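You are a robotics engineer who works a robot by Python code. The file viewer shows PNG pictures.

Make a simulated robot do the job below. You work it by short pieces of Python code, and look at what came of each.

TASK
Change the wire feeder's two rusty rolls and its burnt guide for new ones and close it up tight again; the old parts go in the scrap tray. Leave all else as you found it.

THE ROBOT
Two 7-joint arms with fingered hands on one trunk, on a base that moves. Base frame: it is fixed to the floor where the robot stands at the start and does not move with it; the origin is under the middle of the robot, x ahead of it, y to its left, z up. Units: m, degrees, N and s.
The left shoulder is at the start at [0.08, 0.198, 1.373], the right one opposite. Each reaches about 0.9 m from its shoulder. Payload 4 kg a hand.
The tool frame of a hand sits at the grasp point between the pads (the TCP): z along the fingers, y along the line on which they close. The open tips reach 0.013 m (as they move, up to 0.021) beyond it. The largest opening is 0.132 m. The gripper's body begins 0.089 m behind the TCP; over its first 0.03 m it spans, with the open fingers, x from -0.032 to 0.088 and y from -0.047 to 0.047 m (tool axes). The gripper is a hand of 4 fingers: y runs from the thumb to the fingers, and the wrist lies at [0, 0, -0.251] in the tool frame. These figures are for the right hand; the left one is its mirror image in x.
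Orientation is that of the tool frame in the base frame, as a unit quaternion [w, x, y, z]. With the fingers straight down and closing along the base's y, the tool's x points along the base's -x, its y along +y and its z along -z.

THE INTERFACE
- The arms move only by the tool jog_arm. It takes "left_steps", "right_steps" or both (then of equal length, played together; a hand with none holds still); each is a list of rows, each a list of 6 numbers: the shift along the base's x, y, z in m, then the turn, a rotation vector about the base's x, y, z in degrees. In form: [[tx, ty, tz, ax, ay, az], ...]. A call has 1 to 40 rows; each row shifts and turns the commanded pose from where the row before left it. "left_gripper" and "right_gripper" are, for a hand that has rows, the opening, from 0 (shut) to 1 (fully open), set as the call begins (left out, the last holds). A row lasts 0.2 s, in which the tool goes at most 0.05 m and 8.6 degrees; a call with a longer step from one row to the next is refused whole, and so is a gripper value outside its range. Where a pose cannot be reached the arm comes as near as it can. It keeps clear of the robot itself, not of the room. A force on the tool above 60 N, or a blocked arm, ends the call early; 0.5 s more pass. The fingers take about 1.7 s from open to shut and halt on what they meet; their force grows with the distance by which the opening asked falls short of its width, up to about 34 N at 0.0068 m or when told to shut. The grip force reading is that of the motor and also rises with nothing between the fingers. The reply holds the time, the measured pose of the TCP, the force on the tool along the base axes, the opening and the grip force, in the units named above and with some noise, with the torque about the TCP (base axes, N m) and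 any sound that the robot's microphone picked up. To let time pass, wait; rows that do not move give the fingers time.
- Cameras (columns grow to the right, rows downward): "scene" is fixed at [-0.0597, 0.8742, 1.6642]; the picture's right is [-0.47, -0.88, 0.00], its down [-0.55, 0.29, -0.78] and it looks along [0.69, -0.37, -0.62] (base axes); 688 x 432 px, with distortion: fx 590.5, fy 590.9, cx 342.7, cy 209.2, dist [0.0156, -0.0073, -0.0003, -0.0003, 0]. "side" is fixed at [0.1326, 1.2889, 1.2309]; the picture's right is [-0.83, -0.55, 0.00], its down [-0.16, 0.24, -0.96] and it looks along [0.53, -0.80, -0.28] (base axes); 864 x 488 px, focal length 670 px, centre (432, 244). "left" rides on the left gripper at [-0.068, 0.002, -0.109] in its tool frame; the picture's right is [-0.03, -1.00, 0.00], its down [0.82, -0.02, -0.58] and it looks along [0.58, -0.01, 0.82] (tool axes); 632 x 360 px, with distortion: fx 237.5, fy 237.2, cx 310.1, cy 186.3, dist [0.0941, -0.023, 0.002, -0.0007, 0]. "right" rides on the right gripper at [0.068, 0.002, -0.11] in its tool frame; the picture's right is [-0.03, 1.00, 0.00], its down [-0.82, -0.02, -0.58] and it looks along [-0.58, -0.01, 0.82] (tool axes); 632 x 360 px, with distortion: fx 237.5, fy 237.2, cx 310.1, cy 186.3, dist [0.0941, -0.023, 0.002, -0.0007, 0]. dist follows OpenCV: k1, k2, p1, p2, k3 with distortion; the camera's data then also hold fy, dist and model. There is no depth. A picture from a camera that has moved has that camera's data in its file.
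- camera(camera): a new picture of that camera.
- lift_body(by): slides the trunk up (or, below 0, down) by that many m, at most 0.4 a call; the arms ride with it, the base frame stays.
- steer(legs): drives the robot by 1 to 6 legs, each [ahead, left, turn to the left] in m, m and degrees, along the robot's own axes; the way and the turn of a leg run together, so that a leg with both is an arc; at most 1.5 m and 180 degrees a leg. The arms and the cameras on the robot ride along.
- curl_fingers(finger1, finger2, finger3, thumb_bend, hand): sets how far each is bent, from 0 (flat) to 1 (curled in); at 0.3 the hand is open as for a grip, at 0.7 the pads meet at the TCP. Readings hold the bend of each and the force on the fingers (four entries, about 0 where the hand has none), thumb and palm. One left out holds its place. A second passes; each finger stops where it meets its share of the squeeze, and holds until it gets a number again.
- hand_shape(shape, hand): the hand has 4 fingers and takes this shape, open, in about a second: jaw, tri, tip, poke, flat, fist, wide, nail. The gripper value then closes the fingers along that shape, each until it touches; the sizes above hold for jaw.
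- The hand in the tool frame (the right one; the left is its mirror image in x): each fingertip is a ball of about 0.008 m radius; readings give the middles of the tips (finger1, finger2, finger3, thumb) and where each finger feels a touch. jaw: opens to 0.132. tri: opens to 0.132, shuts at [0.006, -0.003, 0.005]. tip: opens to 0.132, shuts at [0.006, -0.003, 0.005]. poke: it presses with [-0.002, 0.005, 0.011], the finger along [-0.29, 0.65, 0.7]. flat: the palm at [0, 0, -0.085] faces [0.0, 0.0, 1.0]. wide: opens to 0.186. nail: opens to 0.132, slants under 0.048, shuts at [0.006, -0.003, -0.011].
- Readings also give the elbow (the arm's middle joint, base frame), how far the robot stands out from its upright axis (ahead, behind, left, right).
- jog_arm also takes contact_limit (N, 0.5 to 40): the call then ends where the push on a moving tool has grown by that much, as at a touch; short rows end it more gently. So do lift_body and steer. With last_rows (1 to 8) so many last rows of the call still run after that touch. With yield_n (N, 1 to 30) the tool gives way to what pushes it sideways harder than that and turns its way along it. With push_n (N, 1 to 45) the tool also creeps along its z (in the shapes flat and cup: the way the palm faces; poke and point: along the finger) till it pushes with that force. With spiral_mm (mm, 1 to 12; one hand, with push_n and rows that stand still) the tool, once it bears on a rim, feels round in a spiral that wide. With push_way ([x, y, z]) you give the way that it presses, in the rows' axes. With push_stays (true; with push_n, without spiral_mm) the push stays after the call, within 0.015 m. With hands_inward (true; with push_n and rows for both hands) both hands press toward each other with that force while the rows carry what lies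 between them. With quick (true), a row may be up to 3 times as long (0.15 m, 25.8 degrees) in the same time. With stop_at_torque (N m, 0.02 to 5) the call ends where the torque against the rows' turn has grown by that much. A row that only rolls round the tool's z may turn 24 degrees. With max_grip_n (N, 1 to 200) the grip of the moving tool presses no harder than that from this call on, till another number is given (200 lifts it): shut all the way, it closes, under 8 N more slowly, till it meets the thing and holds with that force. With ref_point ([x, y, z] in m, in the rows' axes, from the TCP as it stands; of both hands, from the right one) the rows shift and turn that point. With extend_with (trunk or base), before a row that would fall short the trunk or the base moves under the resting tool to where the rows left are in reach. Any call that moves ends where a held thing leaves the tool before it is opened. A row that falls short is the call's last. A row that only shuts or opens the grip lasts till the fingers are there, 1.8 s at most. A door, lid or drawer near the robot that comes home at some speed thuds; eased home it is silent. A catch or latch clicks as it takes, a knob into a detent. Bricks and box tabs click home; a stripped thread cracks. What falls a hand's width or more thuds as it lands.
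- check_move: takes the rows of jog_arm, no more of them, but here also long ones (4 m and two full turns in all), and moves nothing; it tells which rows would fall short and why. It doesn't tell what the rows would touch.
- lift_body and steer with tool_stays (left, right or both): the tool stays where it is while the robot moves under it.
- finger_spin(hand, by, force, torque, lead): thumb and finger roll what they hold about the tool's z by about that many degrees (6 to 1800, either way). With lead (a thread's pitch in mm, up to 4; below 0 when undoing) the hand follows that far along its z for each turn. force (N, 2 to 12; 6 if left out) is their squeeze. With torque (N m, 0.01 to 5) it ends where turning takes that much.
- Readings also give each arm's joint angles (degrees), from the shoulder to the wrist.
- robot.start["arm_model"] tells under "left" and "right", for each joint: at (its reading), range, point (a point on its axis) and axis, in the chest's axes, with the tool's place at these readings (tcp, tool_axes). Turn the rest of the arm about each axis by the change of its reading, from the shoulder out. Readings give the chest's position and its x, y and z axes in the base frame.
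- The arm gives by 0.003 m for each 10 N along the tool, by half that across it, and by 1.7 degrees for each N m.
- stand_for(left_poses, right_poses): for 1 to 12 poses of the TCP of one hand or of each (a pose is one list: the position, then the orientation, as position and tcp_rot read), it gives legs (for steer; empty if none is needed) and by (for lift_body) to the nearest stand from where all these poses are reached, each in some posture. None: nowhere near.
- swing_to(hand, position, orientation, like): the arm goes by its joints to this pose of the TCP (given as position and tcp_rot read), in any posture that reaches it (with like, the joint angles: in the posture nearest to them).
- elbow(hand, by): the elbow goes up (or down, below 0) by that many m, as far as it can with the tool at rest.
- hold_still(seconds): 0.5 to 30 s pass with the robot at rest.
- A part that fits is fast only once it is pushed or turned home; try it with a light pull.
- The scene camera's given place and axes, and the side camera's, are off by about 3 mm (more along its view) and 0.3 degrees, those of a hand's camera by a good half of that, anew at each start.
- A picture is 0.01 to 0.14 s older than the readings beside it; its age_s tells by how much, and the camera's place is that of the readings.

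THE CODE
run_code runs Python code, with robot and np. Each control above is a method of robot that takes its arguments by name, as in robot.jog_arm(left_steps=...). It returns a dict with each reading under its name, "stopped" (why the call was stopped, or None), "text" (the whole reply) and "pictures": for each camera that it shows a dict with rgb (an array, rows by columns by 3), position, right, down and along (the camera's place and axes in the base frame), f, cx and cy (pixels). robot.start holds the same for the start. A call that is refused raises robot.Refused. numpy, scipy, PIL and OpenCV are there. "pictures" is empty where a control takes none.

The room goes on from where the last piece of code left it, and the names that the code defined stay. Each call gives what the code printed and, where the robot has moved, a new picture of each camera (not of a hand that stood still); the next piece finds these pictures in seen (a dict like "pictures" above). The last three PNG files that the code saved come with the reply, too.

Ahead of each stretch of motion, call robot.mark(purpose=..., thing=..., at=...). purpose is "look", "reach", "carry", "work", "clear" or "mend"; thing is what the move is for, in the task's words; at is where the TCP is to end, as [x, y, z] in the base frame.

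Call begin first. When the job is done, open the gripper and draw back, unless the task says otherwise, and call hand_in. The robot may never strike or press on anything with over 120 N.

Request:
begin()

```text
The code runs in /workdir/runs/start0.
time: 0.0
left_position: [0.3636, 0.1389, 0.9994]
left_tcp_rot: [0.0, -0.001, 1.0, 0.0]
left_ft_force: [-0.6, 0.1, -0.2]
left_ft_torque: [-0.03, 0.01, -0.02]
left_grip_width: 0.1319
left_finger_force: 0.0
left_shape: jaw
left_bend: [0.3, 0.3, 0.3, 0.3]
left_finger forces: [0.1, 0.0, 0.1, 0.0, 0.1, 0.1]
left_fingertips: [[-0.0176, 0.0738, 0.0057], [0.0182, 0.0737, 0.005], [0.0182, -0.0736, 0.0047], [-0.0176, -0.0742, 0.0045]]
left_joint angles: [-11.7, -50.6, 86.1, 80.1, 113.3, 155.7, -145.0]
left_elbow: [0.077, 0.1972, 1.1501]
right_position: [0.339, -0.1897, 1.0312]
right_tcp_rot: [0.0, -0.001, 1.0, 0.0]
right_ft_force: [0.6, 0.5, -1.0]
right_ft_torque: [0.01, 0.02, 0.01]
right_grip_width: 0.1318
right_finger_force: 0.1
right_shape: jaw
right_bend: [0.3, 0.3, 0.3, 0.3]
right_finger forces: [0.0, 0.0, 0.0, 0.0, 0.0, 0.0]
right_fingertips: [[0.0179, 0.0736, 0.0052], [-0.0177, 0.0744, 0.0057], [-0.0187, -0.0739, 0.0057], [0.0177, -0.0743, 0.0052]]
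right_joint angles: [-1.8, -62.7, 95.0, 85.2, 107.7, 161.8, 19.5]
right_elbow: [0.05, -0.2005, 1.1758]
trunk travel left (down, up): [-0.783, 0.057]
robot x, y, heading: [-0.0012, 0.0049, -0.1]
stands out: [0.457, 0.275, 0.287, 0.275]
chest position: [0.0004, -0.0004, 1.3733]
chest axes: [[1.0, 0.0, -0.0007], [0.0, 1.0, 0.0001], [0.0007, -0.0001, 1.0]]
at 0 s; pictures: scene, right, left, side
```

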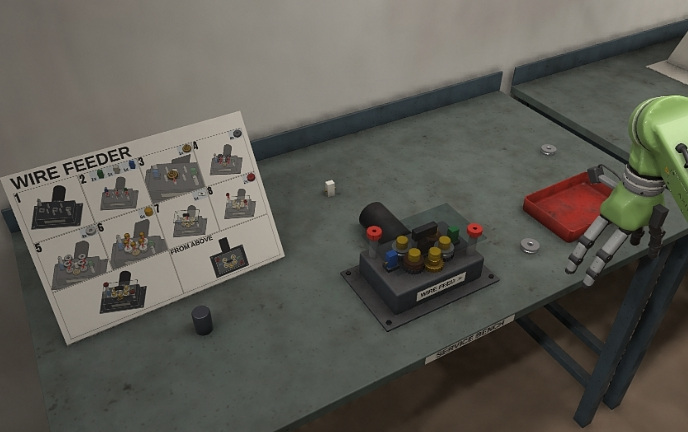

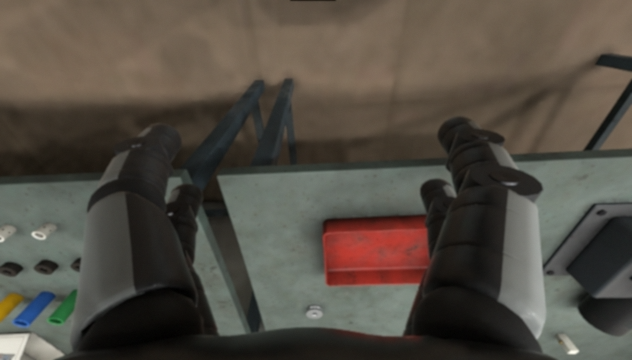

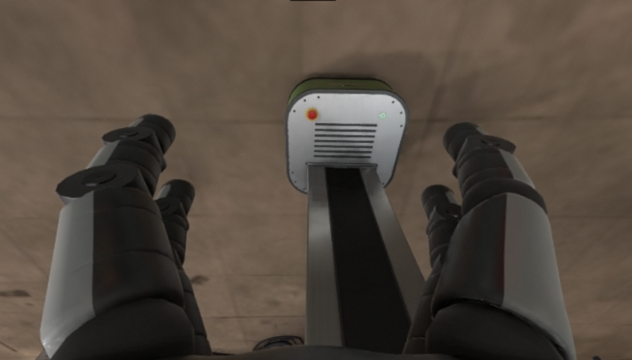

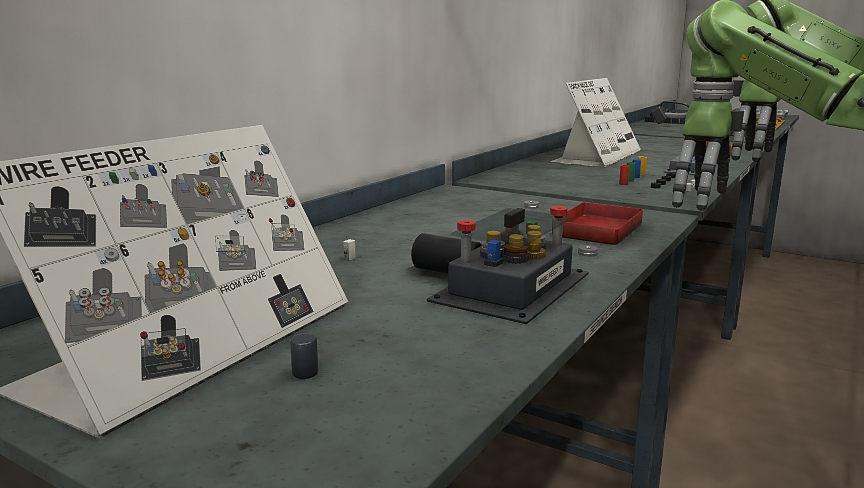

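```python
import numpy as np, cv2
from PIL import Image
print(robot.start.keys())
P=robot.start['pictures']
for k,v in P.items():
    print(k,{a:(b if a!='rgb' else b.shape) for a,b in v.items()})
def crop(rgb,box,s,name):
    im=Image.fromarray(rgb).crop(box); im=im.resize((int(im.width*s),int(im.height*s)),Image.LANCZOS); im.save(name)
crop(P['side']['rgb'],(0,110,360,440),4,'a.png')
crop(P['scene']['rgb'],(0,100,300,350),4.5,'b.png')
crop(P['scene']['rgb'],(310,130,620,340),4.5,'c.png')
print(robot.start['arm_model'])
```

```text
dict_keys(['stopped', 'text', 'time', 'left_position', 'left_tcp_rot', 'left_ft_force', 'left_ft_torque', 'left_grip_width', 'left_finger_force', 'left_shape', 'left_bend', 'left_finger forces', 'left_fingertips', 'left_joint angles', 'left_elbow', 'right_position', 'right_tcp_rot', 'right_ft_force', 'right_ft_torque', 'right_grip_width', 'right_finger_force', 'right_shape', 'right_bend', 'right_finger forces', 'right_fingertips', 'right_joint angles', 'right_elbow', 'trunk travel left (down, up)', 'robot x, y, heading', 'stands out', 'chest position', 'chest axes', 'pictures', 'arm_model'])
scene {'position': array([-0.0597,  0.8742,  1.6642]), 'right': array([-0.4738, -0.8806,  0.    ]), 'down': array([-0.5474,  0.2945, -0.7833]), 'along': array([ 0.6898, -0.3711, -0.6216]), 'f': 590.5, 'cx': 342.7, 'cy': 209.2, 'fy': 590.9, 'dist': array([ 0.0156, -0.0073, -0.0003, -0.0003,  0.    ]), 'model': 'radial', 'age_s': 0.047, 'rgb': (432, 688, 3)}
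right {'position': array([ 0.2719, -0.187 ,  1.1408]), 'right': array([ 2.700e-02,  9.997e-01, -3.000e-04]), 'down': array([ 0.8161, -0.0218,  0.5775]), 'along': array([ 0.5773, -0.0159, -0.8164]), 'f': 237.5, 'cx': 310.1, 'cy': 186.3, 'fy': 237.2, 'dist': array([ 0.0941, -0.023 ,  0.002 , -0.0007,  0.    ]), 'model': 'radial', 'age_s': 0.039, 'rgb': (360, 632, 3)}
left {'position': array([0.431 , 0.1413, 1.1076]), 'right': array([ 0.0259, -0.9997, -0.0015]), 'down': array([-0.8152, -0.0219,  0.5788]), 'along': array([-0.5786, -0.0138, -0.8155]), 'f': 237.5, 'cx': 310.1, 'cy': 186.3, 'fy': 237.2, 'dist': array([ 0.0941, -0.023 ,  0.002 , -0.0007,  0.    ]), 'model': 'radial', 'age_s': 0.03, 'rgb': (360, 632, 3)}
side {'position': array([0.1326, 1.2889, 1.2309]), 'right': array([-0.833 , -0.5532,  0.    ]), 'down': array([-0.157 ,  0.2364, -0.9589]), 'along': array([ 0.5305, -0.7988, -0.2838]), 'f': 670.4, 'cx': 432.0, 'cy': 244.0, 'age_s': 0.064, 'rgb': (488, 864, 3)}
{'left': {'at': [-11.74, -50.58, 86.14, 80.13, 113.27, 155.72, -144.99], 'range': [[-107.0, 107.0], [-66.0, 124.0], [-26.0, 95.0], [2.0, 147.0], [-164.0, 164.0], [-164.0, 164.0], [-172.0, 172.0]], 'point': [[0.0789, 0.1976, 0.1002], [0.079, 0.1976, 0.0002], [-0.048, 0.224, -0.1066], [0.0765, 0.1982, -0.2221], [0.1779, 0.1771, -0.2122], [0.3609, 0.1391, -0.1221], [0.3609, 0.1391, -0.1921]], 'axis': [[-0.0007, 0.0001, 1.0], [-0.2034, -0.9791, -0.0001], [-0.2034, -0.9791, -0.0001], [-0.2034, -0.9791, -0.0001], [-0.882, 0.1833, -0.4342], [-0.7097, 0.4968, 0.4995], [-0.0009, 0.0001, 1.0]], 'slides': [False, False, False, False, False, False, False], 'tcp': [0.3611, 0.139, -0.3735], 'tool_axes': [[-1.0, 0.0001, -0.0009], [0.0001, 1.0, -0.0001], [0.0009, -0.0001, -1.0]]}, 'right': {'at': [-1.79, -62.68, 95.04, 85.19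, 107.71, 161.84, 19.5], 'range': [[-107.0, 107.0], [-66.0, 124.0], [-26.0, 95.0], [2.0, 147.0], [-164.0, 164.0], [-164.0, 164.0], [-172.0, 172.0]], 'point': [[0.0789, -0.1974, 0.1003], [0.079, -0.1974, 0.0002], [-0.0701, -0.2021, -0.077], [0.0503, -0.1983, -0.1995], [0.1534, -0.1951, -0.1862], [0.3372, -0.1894, -0.0901], [0.3373, -0.1894, -0.1601]], 'axis': [[0.0007, -0.0001, -1.0], [0.0312, -0.9995, 0.0001], [0.0312, -0.9995, 0.0001], [0.0312, -0.9995, 0.0001], [0.8859, 0.0277, 0.4631], [0.8167, 0.289, -0.4995], [0.0009, -0.0002, -1.0]], 'slides': [False, False, False, False, False, False, False], 'tcp': [0.3375, -0.1894, -0.3414], 'tool_axes': [[-1.0, 0.0, -0.0009], [0.0, 1.0, -0.0002], [0.0009, -0.0002, -1.0]]}}
at 0 s; pictures: a.png, b.png, c.png
```

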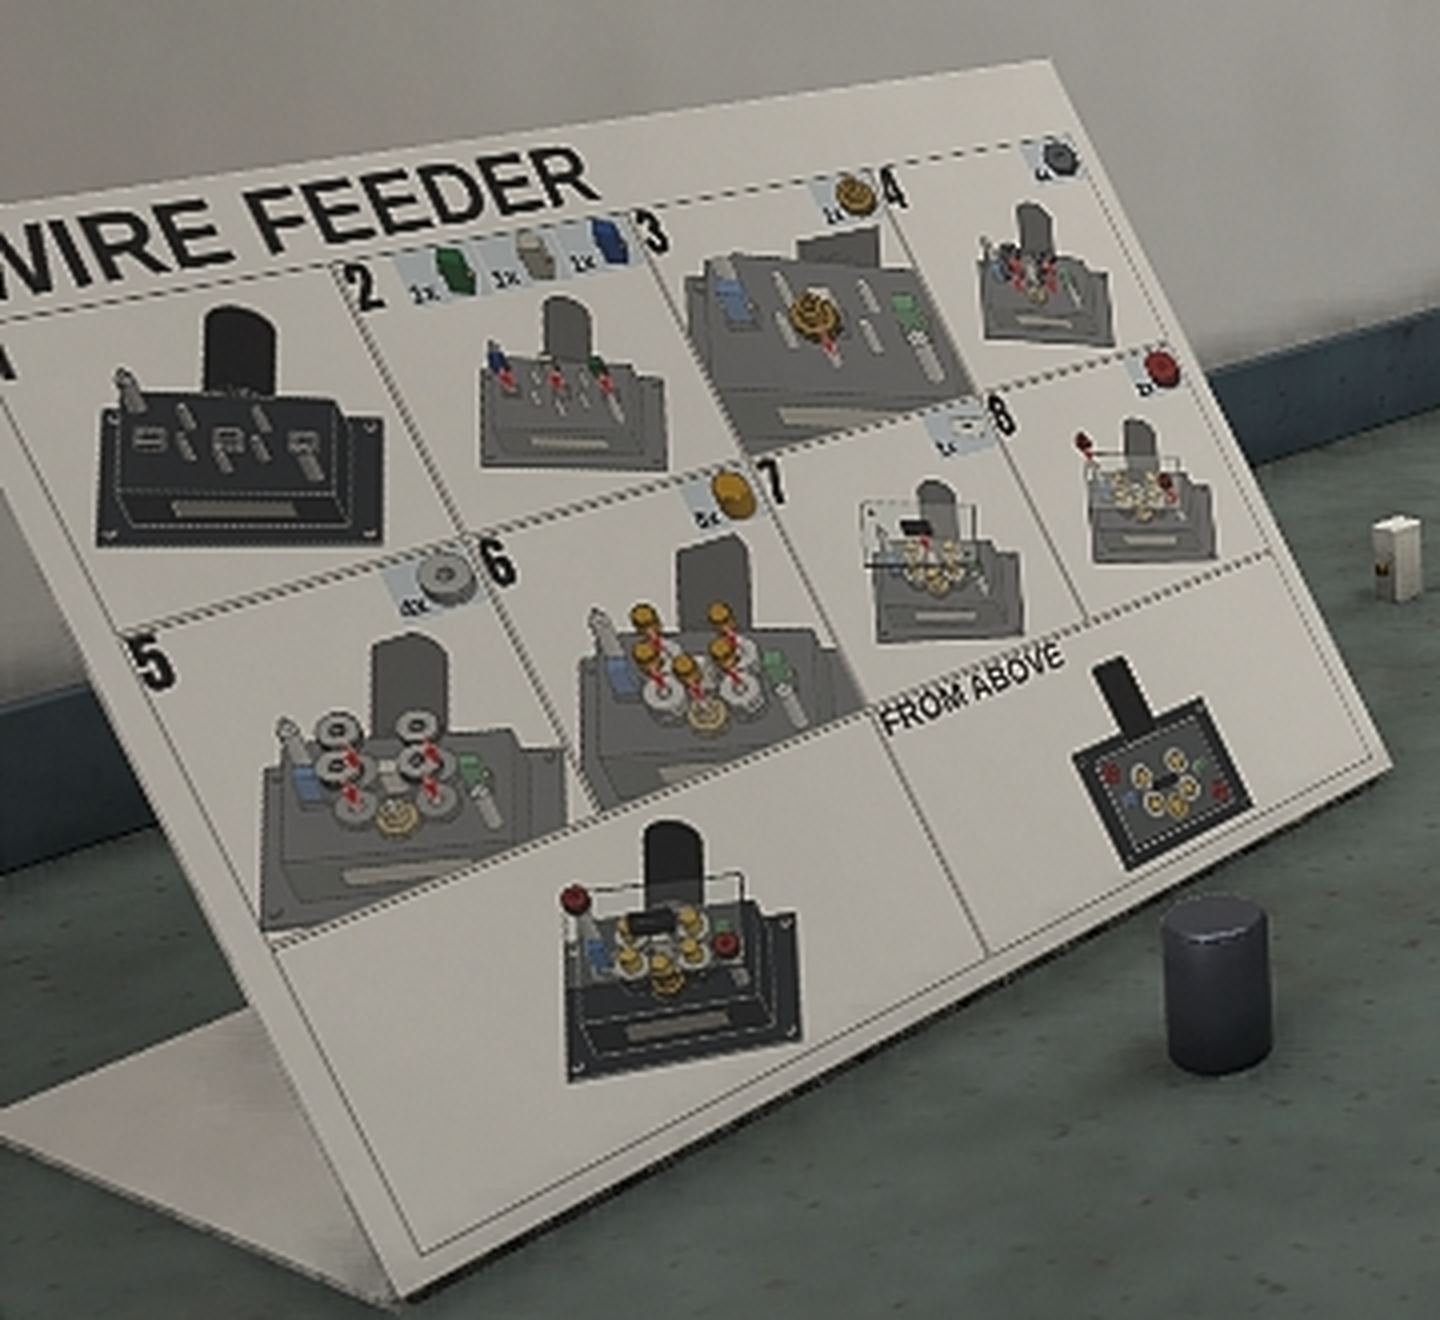

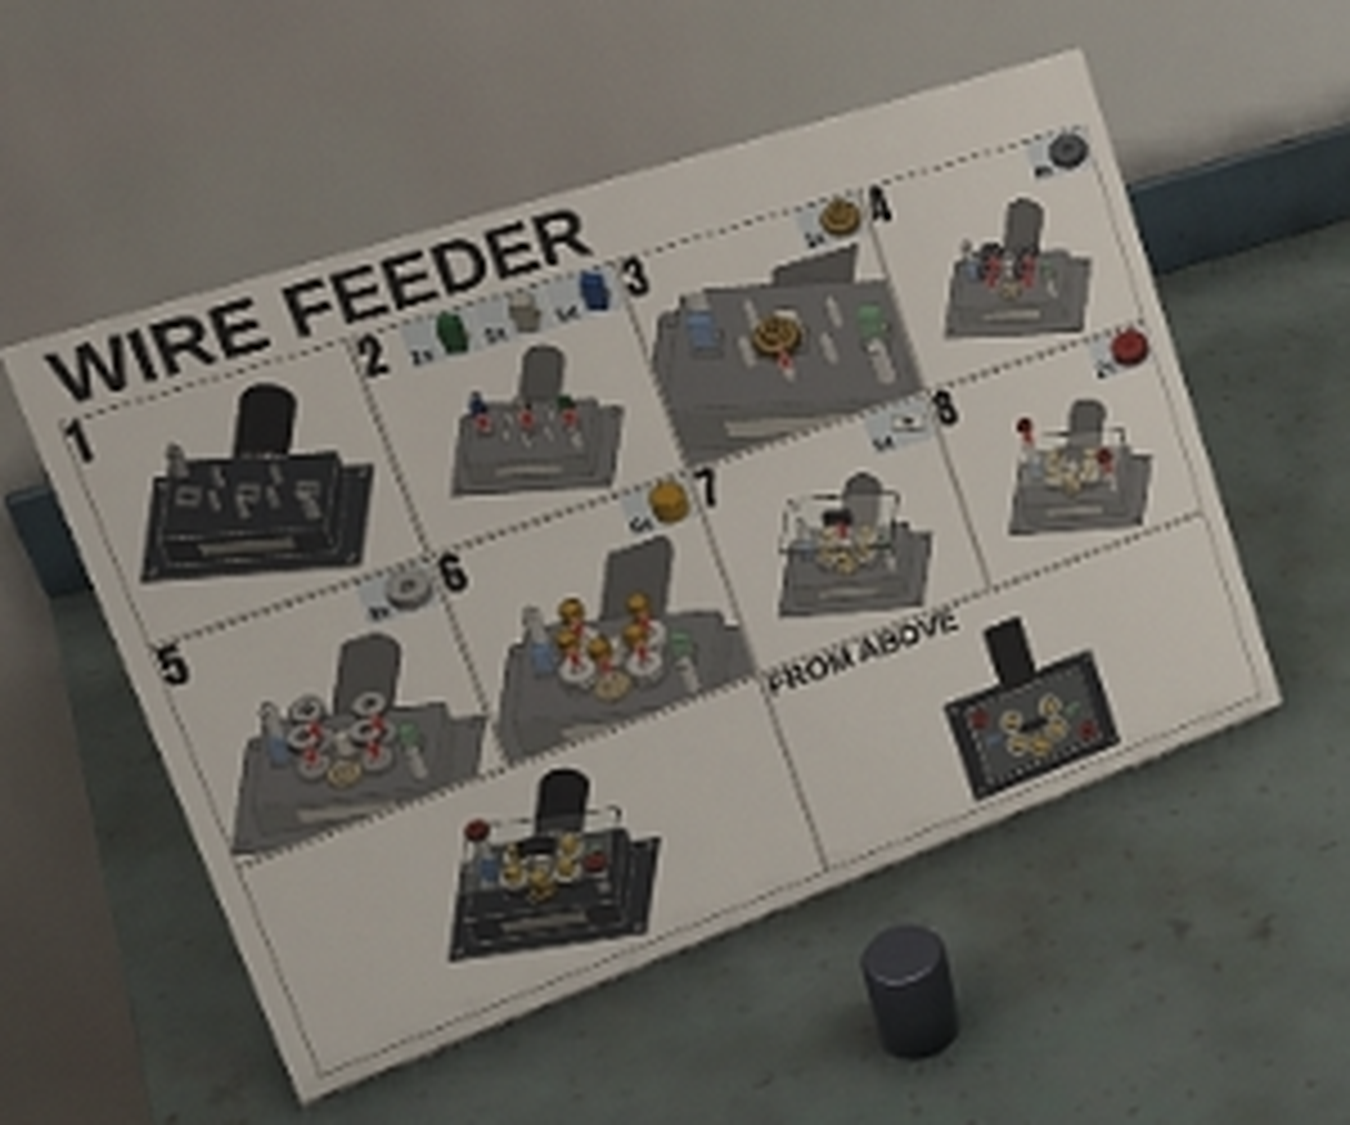

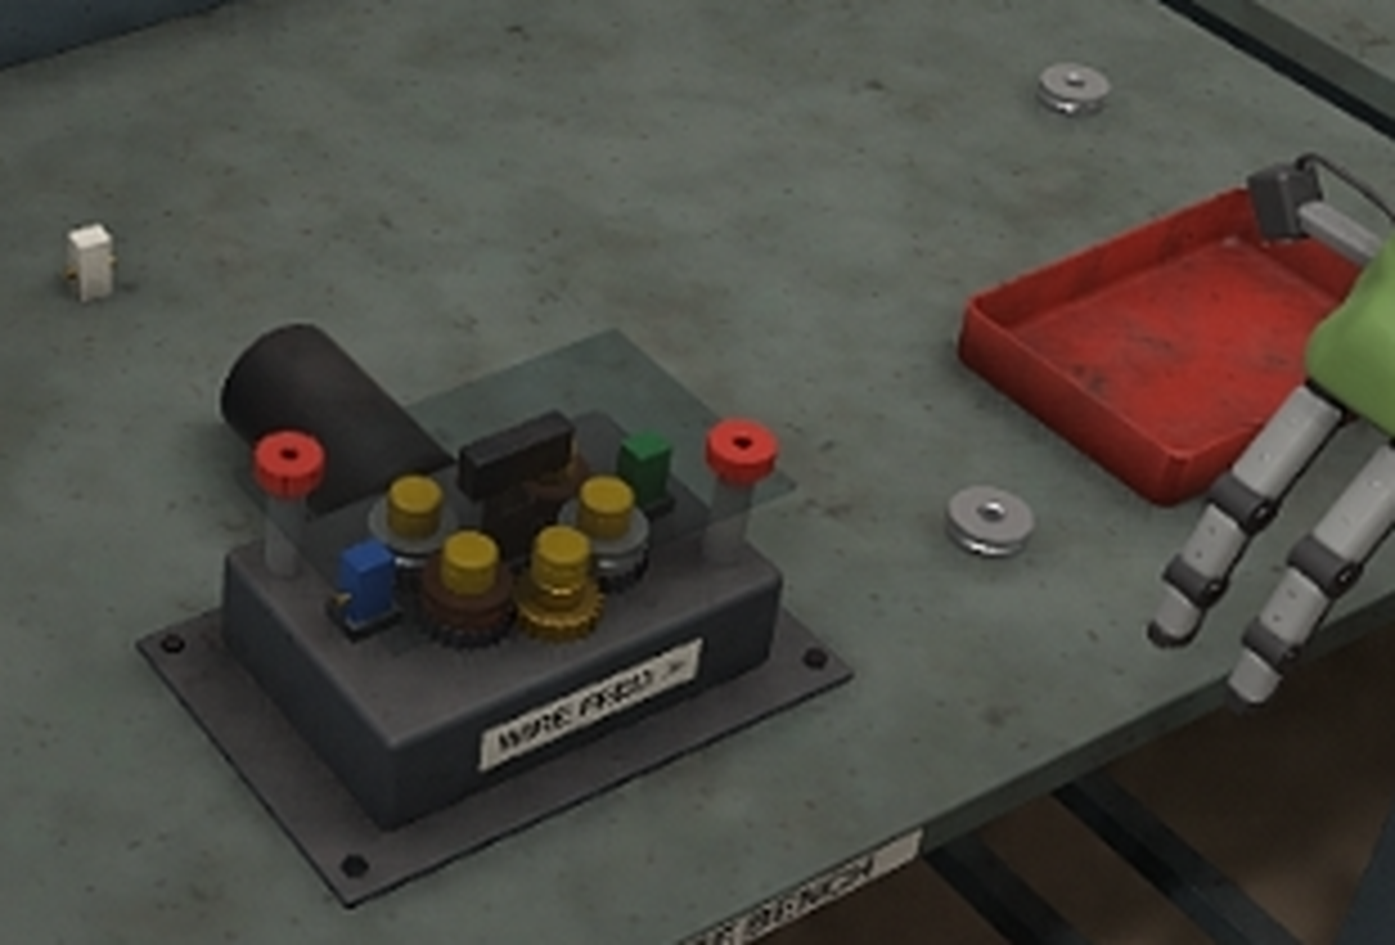

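```python
def avg(cam,n=8):
    ims=[];p=None
    for i in range(n):
        p=robot.camera(camera=cam)['pictures'][cam]; ims.append(p['rgb'].astype(np.float32))
    q=dict(p); q['rgbf']=np.mean(ims,0); q['rgb']=np.clip(q['rgbf']+.5,0,255).astype(np.uint8); return q
S0=avg('scene',12); D0=avg('side',12)
def crop(p,box,s,name,gain=1.0,gamma=1.0,grid=0):
    rgb=p['rgbf'] if 'rgbf' in p else p['rgb'].astype(np.float32)
    x0,y0,x1,y1=box
    a=rgb[y0:y1,x0:x1]
    a=cv2.resize(a,None,fx=s,fy=s,interpolation=cv2.INTER_CUBIC)
    a=np.clip(255*(np.clip(a*gain,0,255)/255)**gamma,0,255).astype(np.uint8).copy()
    if grid:
        for x in range((x0//grid+1)*grid,x1,grid):
            X=int((x-x0+.5)*s); cv2.line(a,(X,0),(X,12),(255,255,0),1); cv2.putText(a,str(x),(X-12,24),0,0.4,(255,255,0),1)
        for y in range((y0//grid+1)*grid,y1,grid):
            Y=int((y-y0+.5)*s); cv2.line(a,(0,Y),(12,Y),(255,255,0),1); cv2.putText(a,str(y),(14,Y+4),0,0.4,(255,255,0),1)
    Image.fromarray(a).save(name)
crop(S0,(350,195,500,315),9,'a.png',1.3,0.8,10)
crop(D0,(430,190,610,325),8,'b.png',1.3,0.8,10)
crop(D0,(80,135,310,300),6,'c.png',1.2,1)
```

```text
at 0 s; pictures: a.png, b.png, c.png
```

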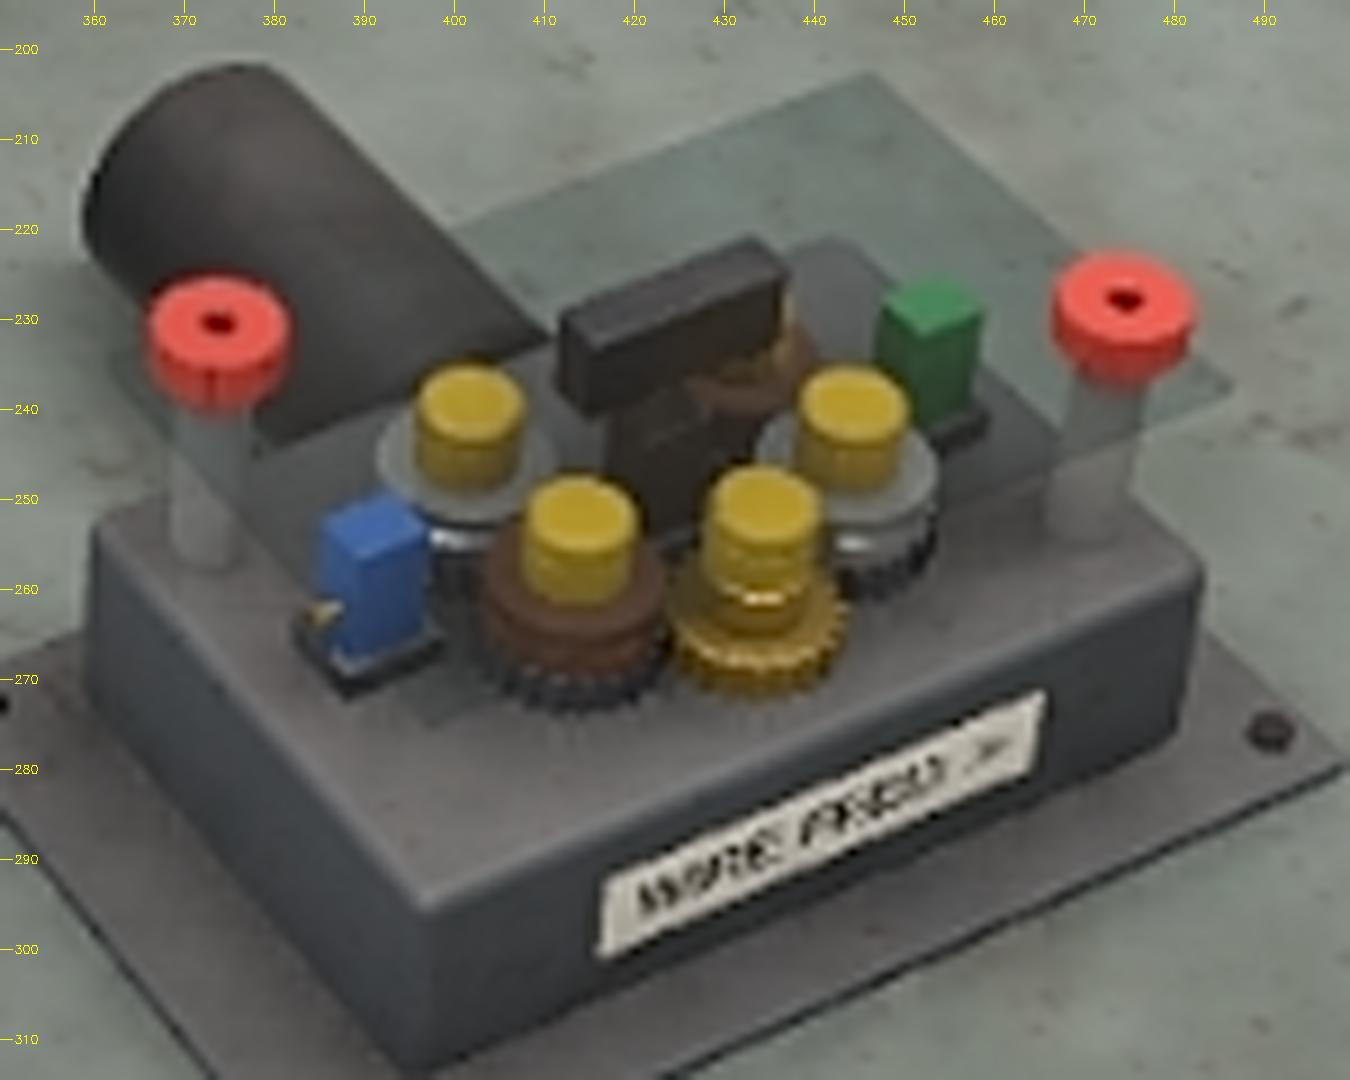

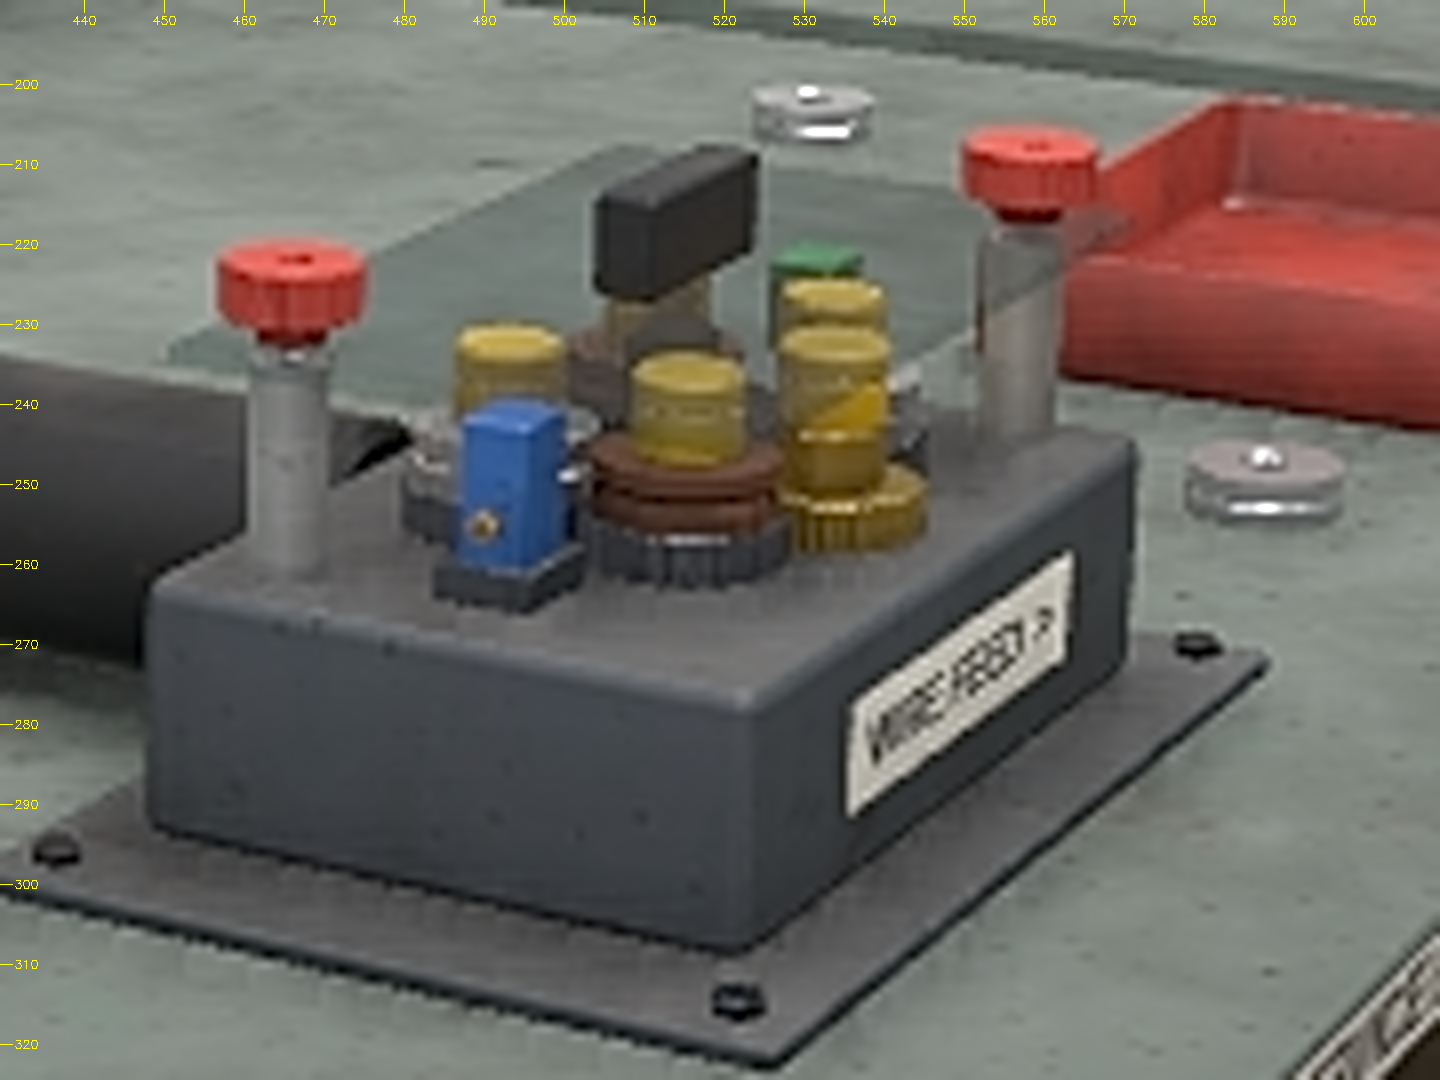

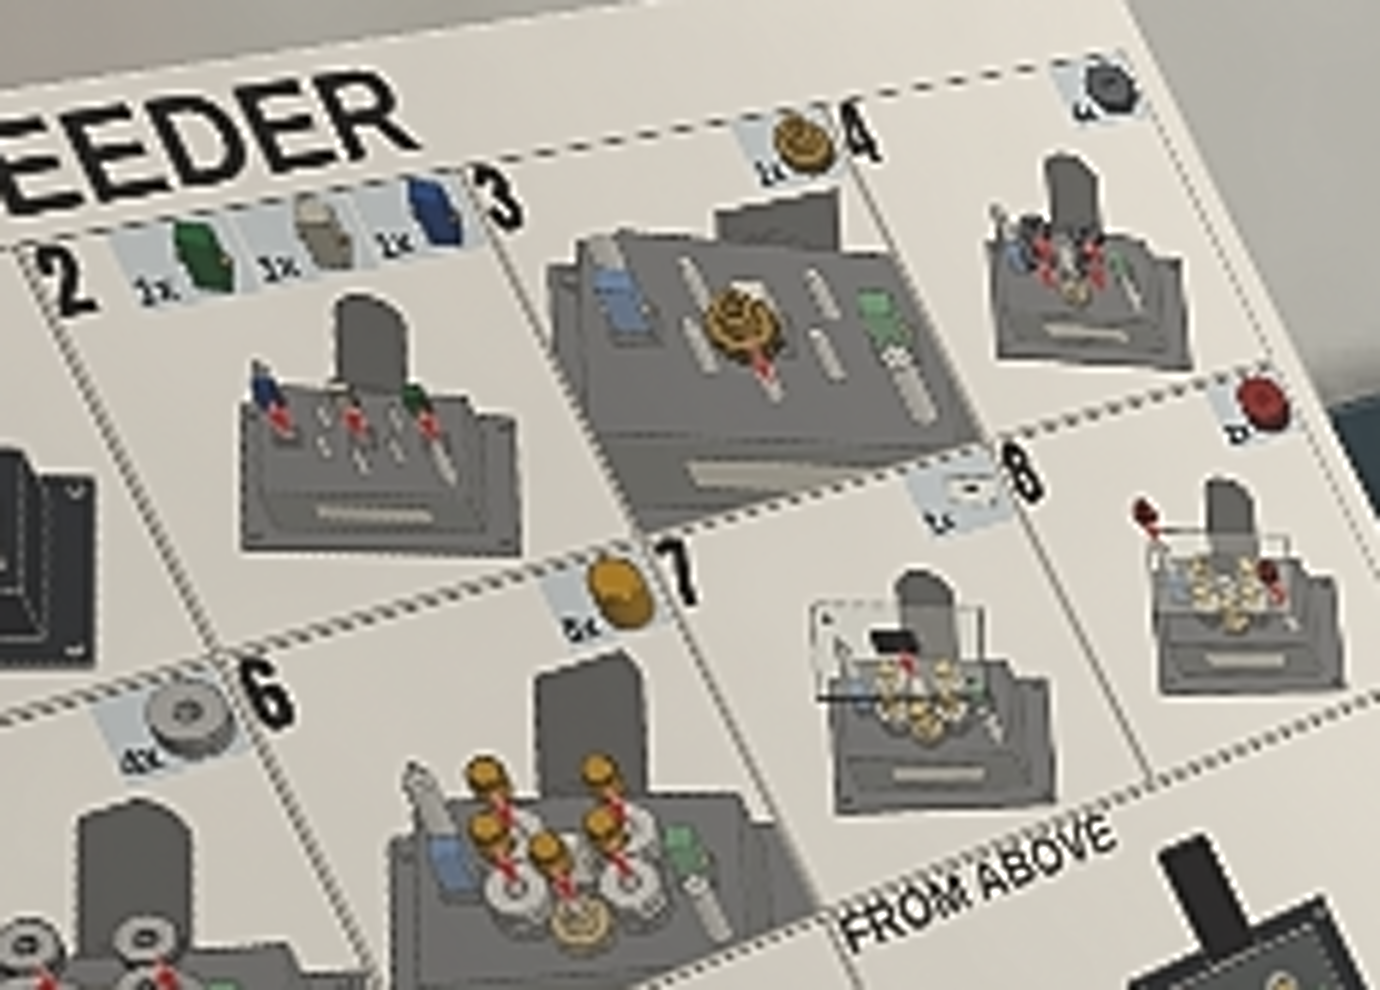

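```python
def ray(p,u,v):
    fx=p['f'];fy=p.get('fy',fx)
    K=np.array([[fx,0,p['cx']],[0,fy,p['cy']],[0,0,1.]])
    d=p.get('dist',np.zeros(5))
    n=cv2.undistortPointsIter(np.array([[[u,v]]],float),K,np.array(d,float),None,None,(3,50,1e-9))[0,0]
    r=n[0]*np.array(p['right'])+n[1]*np.array(p['down'])+np.array(p['along'])
    return np.array(p['position']),r/np.linalg.norm(r)
def proj(p,X):
    X=np.atleast_2d(X)-p['position']
    c=np.stack([X@p['right'],X@p['down'],X@p['along']],1)
    fx=p['f'];fy=p.get('fy',fx)
    K=np.array([[fx,0,p['cx']],[0,fy,p['cy']],[0,0,1.]])
    return cv2.projectPoints(c,np.zeros(3),np.zeros(3),K,np.array(p.get('dist',np.zeros(5)),float))[0][:,0]
def tri(*obs):
    A=np.zeros((3,3));b=np.zeros(3);rs=[]
    for p,u,v in obs:
        o,r=ray(p,u,v);M=np.eye(3)-np.outer(r,r);A+=M;b+=M@o;rs.append((o,M))
    X=np.linalg.solve(A,b)
    return X,[np.linalg.norm(M@(X-o)) for o,M in rs]
def onz(p,u,v,z):
    o,r=ray(p,u,v);return o+r*(z-o[2])/r[2]
np.set_printoptions(precision=4,suppress=True)
sa=lambda X,Y:(S0,350+X/9,195+Y/9)
sb=lambda X,Y:(D0,430+X/8,190+Y/8)
pts={'nutL':((218,322),(293,260)),'nutR':((1124,298),(1031,147)),
'capBL':((470,402),(511,342)),'capFL':((580,513),(689,372)),'capM':((765,502),(835,346)),'capFR':((853,402),(834,295)),
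'blue':((374,522),(514,410)),'green':((932,302),(817,255)),
'handleL_front':((594,343),(640,208)),'handleR_front':((787,268),(758,155)),'handleL_back':((557,316),(594,199)),
'handleL_front_bottom':((594,415),(640,302)),
'boxFLtop':((425,905),(748,702)),'boxFRtop':((1200,570),(1135,443)),'boxBLtop':((95,530),(150,592)),
'coverFR':((1235,384),(1130,220)),'coverBR':((870,70),(620,143)),'coverBL':((95,362),(160,355)),
'boltFR':((1270,730),(1197,643))}
T={}
for k,(a,b) in pts.items():
    X,e=tri(sa(*a),sb(*b));T[k]=X;print(k,X,np.round(e,4))
crop(S0,(500,130,630,270),9,'a.png',1.3,0.8,10)
crop(S0,(310,170,350,210),20,'b.png',1.3,0.8,5)
crop(D0,(330,230,370,270),20,'c.png',1.2,1,5)
```

```text
nutL [0.6303 0.4404 0.9722] [0.003 0.003]
nutR [0.5515 0.2747 0.9714] [0.0035 0.0035]
capBL [0.6084 0.3929 0.9484] [0.0033 0.0033]
capFL [0.5704 0.3913 0.9478] [0.0033 0.0033]
capM [0.5561 0.3565 0.9472] [0.0033 0.0033]
capFR [0.5719 0.3237 0.9478] [0.0033 0.0033]
blue [0.5887 0.428  0.9463] [0.0031 0.0031]
green [0.5921 0.2886 0.9455] [0.0035 0.0035]
handleL_front [0.5876 0.3794 0.9751] [0.0039 0.0039]
handleR_front [0.5854 0.3339 0.9773] [0.0031 0.0031]
handleL_back [0.5964 0.3823 0.9764] [0.0036 0.0036]
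handleL_front_bottom [0.5875 0.3779 0.9557] [0.0041 0.0041]
boxFLtop [0.526  0.4531 0.9076] [0.0031 0.0031]
boxFRtop [0.5304 0.2605 0.9076] [0.0036 0.0036]
boxBLtop [0.6513 0.4559 0.9061] [0.0038 0.0038]
coverFR [0.5356 0.2565 0.9539] [0.0042 0.0042]
coverBR [0.6523 0.2622 0.9563] [0.0037 0.0037]
coverBL [0.6488 0.4579 0.9547] [0.0031 0.0031]
boltFR [0.5217 0.2397 0.859 ] [0.0037 0.0037]
at 0 s; pictures: a.png, b.png, c.png
```

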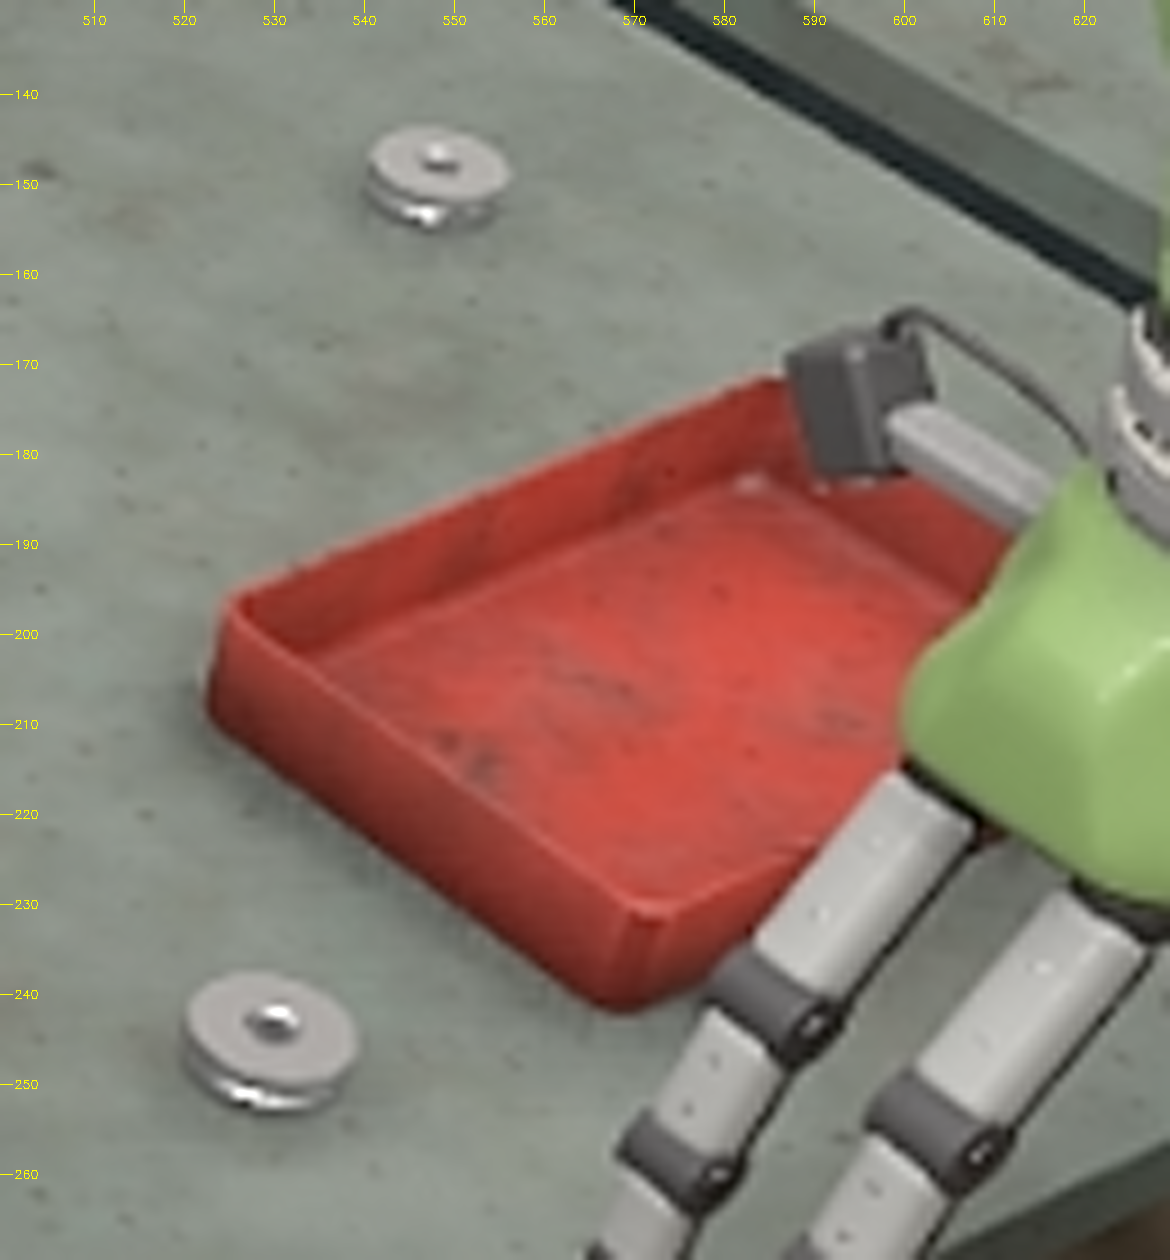

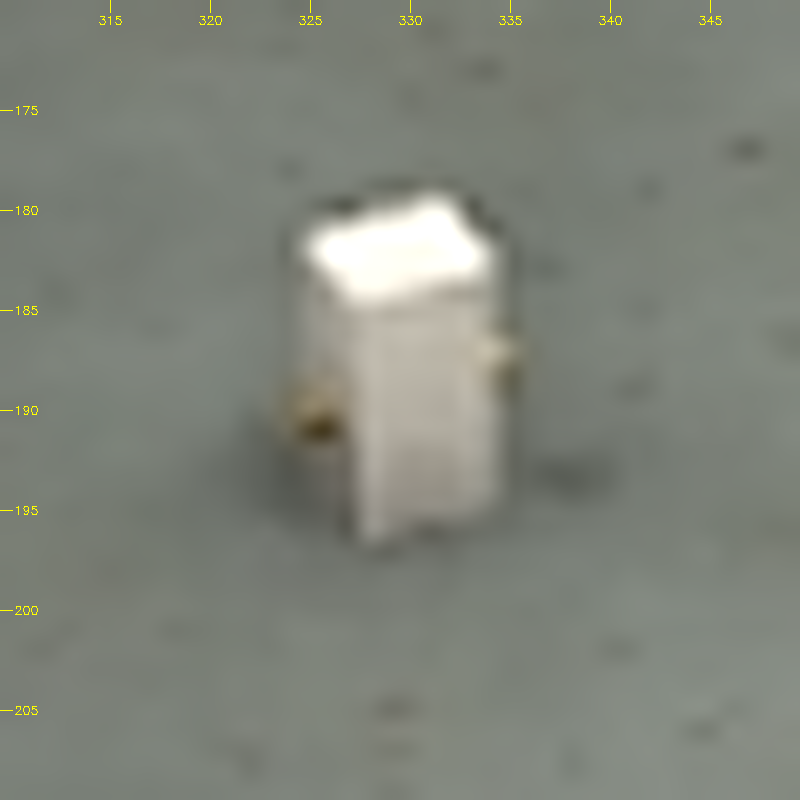

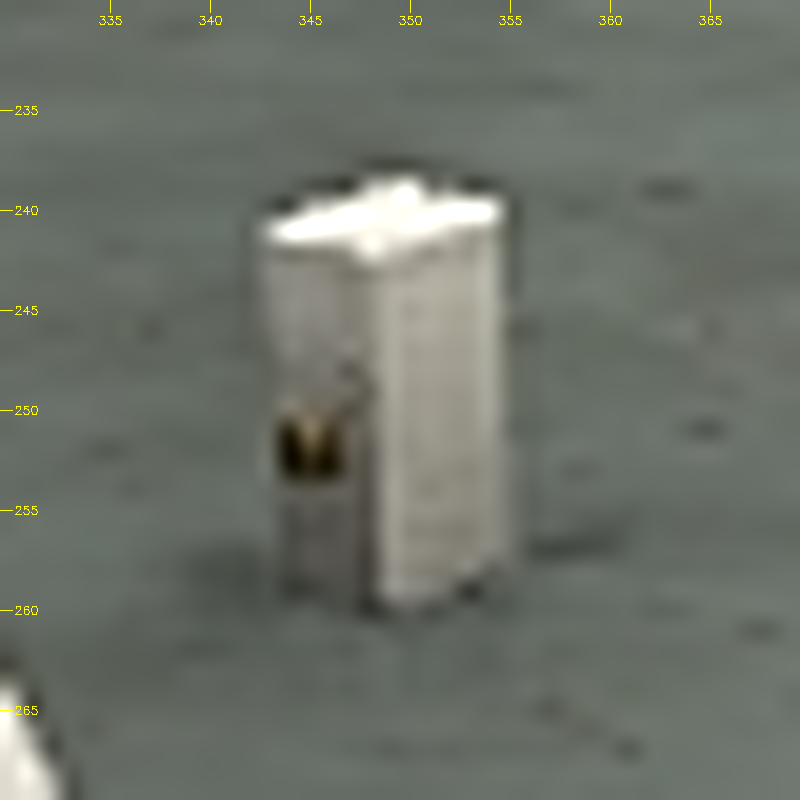

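```python
sc=lambda X,Y:(S0,500+X/9,130+Y/9)
T['roll1'],e=tri(sc(272,1027),sb(1265,460));print('roll1',T['roll1'],e)
T['roll2'],e=tri(sc(439,164),sb(812,97));print('roll2',T['roll2'],e)
T['guide'],e=tri((S0,310+398/20,170+252/20),(D0,330+385/20,230+220/20));print('guide',T['guide'],e)
X,e=tri((S0,310+368/20,170+543/20),(D0,330+378/20,230+610/20));print('guide foot',X,e)
X,e=tri(sc(775,378),sb(1230,98));print('tray BR',X,e)
X,e=tri(sc(235,600),(D0,558.5,222));print('tray BL',X,e)
for nm,uv in dict(BL=(235,600),FL=(650,912),BR=(775,378)).items(): print(nm,onz(*sc(*uv),0.885))
for uv in [(425,362),(514,315),(620,262),(203,325),(68,343),(284,257),(502,92)]: print(uv,onz(S0,*uv,0.853))
R0=avg('right',6)
crop(R0,(200,140,632,360),3.3,'a.png',1.1,1,20)
crop(D0,(520,180,720,270),7,'b.png',1.2,0.9,10)
crop(D0,(0,110,360,440),4,'c.png',1.1,1)
```

```text
roll1 [0.5549 0.1125 0.8622] [np.float64(0.004412623872941604), np.float64(0.004412623872941834)]
roll2 [ 0.811  -0.1803  0.8609] [np.float64(0.005571375322059748), np.float64(0.005571375322059911)]
guide [0.9089 0.3887 0.8851] [np.float64(0.0038400480626908655), np.float64(0.003840048062690721)]
guide foot [0.9048 0.3956 0.8497] [np.float64(0.004469314687018834), np.float64(0.004469314687019187)]
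tray BR [ 0.6681 -0.1525  0.8844] [np.float64(0.005120237012994099), np.float64(0.005120237012994205)]
tray BL [0.6539 0.0359 0.8842] [np.float64(0.000817783355007913), np.float64(0.0008177833550080019)]
BL [0.6543 0.0364 0.885 ]
FL [0.5215 0.0342 0.885 ]
BR [ 0.6607 -0.1491  0.885 ]
(425, 362) [0.4152 0.463  0.853 ]
(514, 315) [0.4245 0.2634 0.853 ]
(620, 262) [ 0.432  -0.0142  0.853 ]
(203, 325) [0.6674 0.7638 0.853 ]
(68, 343) [0.7388 0.9793 0.853 ]
(284, 257) [0.7606 0.5665 0.853 ]
(502, 92) [ 1.1063 -0.2849  0.853 ]
at 0 s; pictures: a.png, b.png, c.png
```

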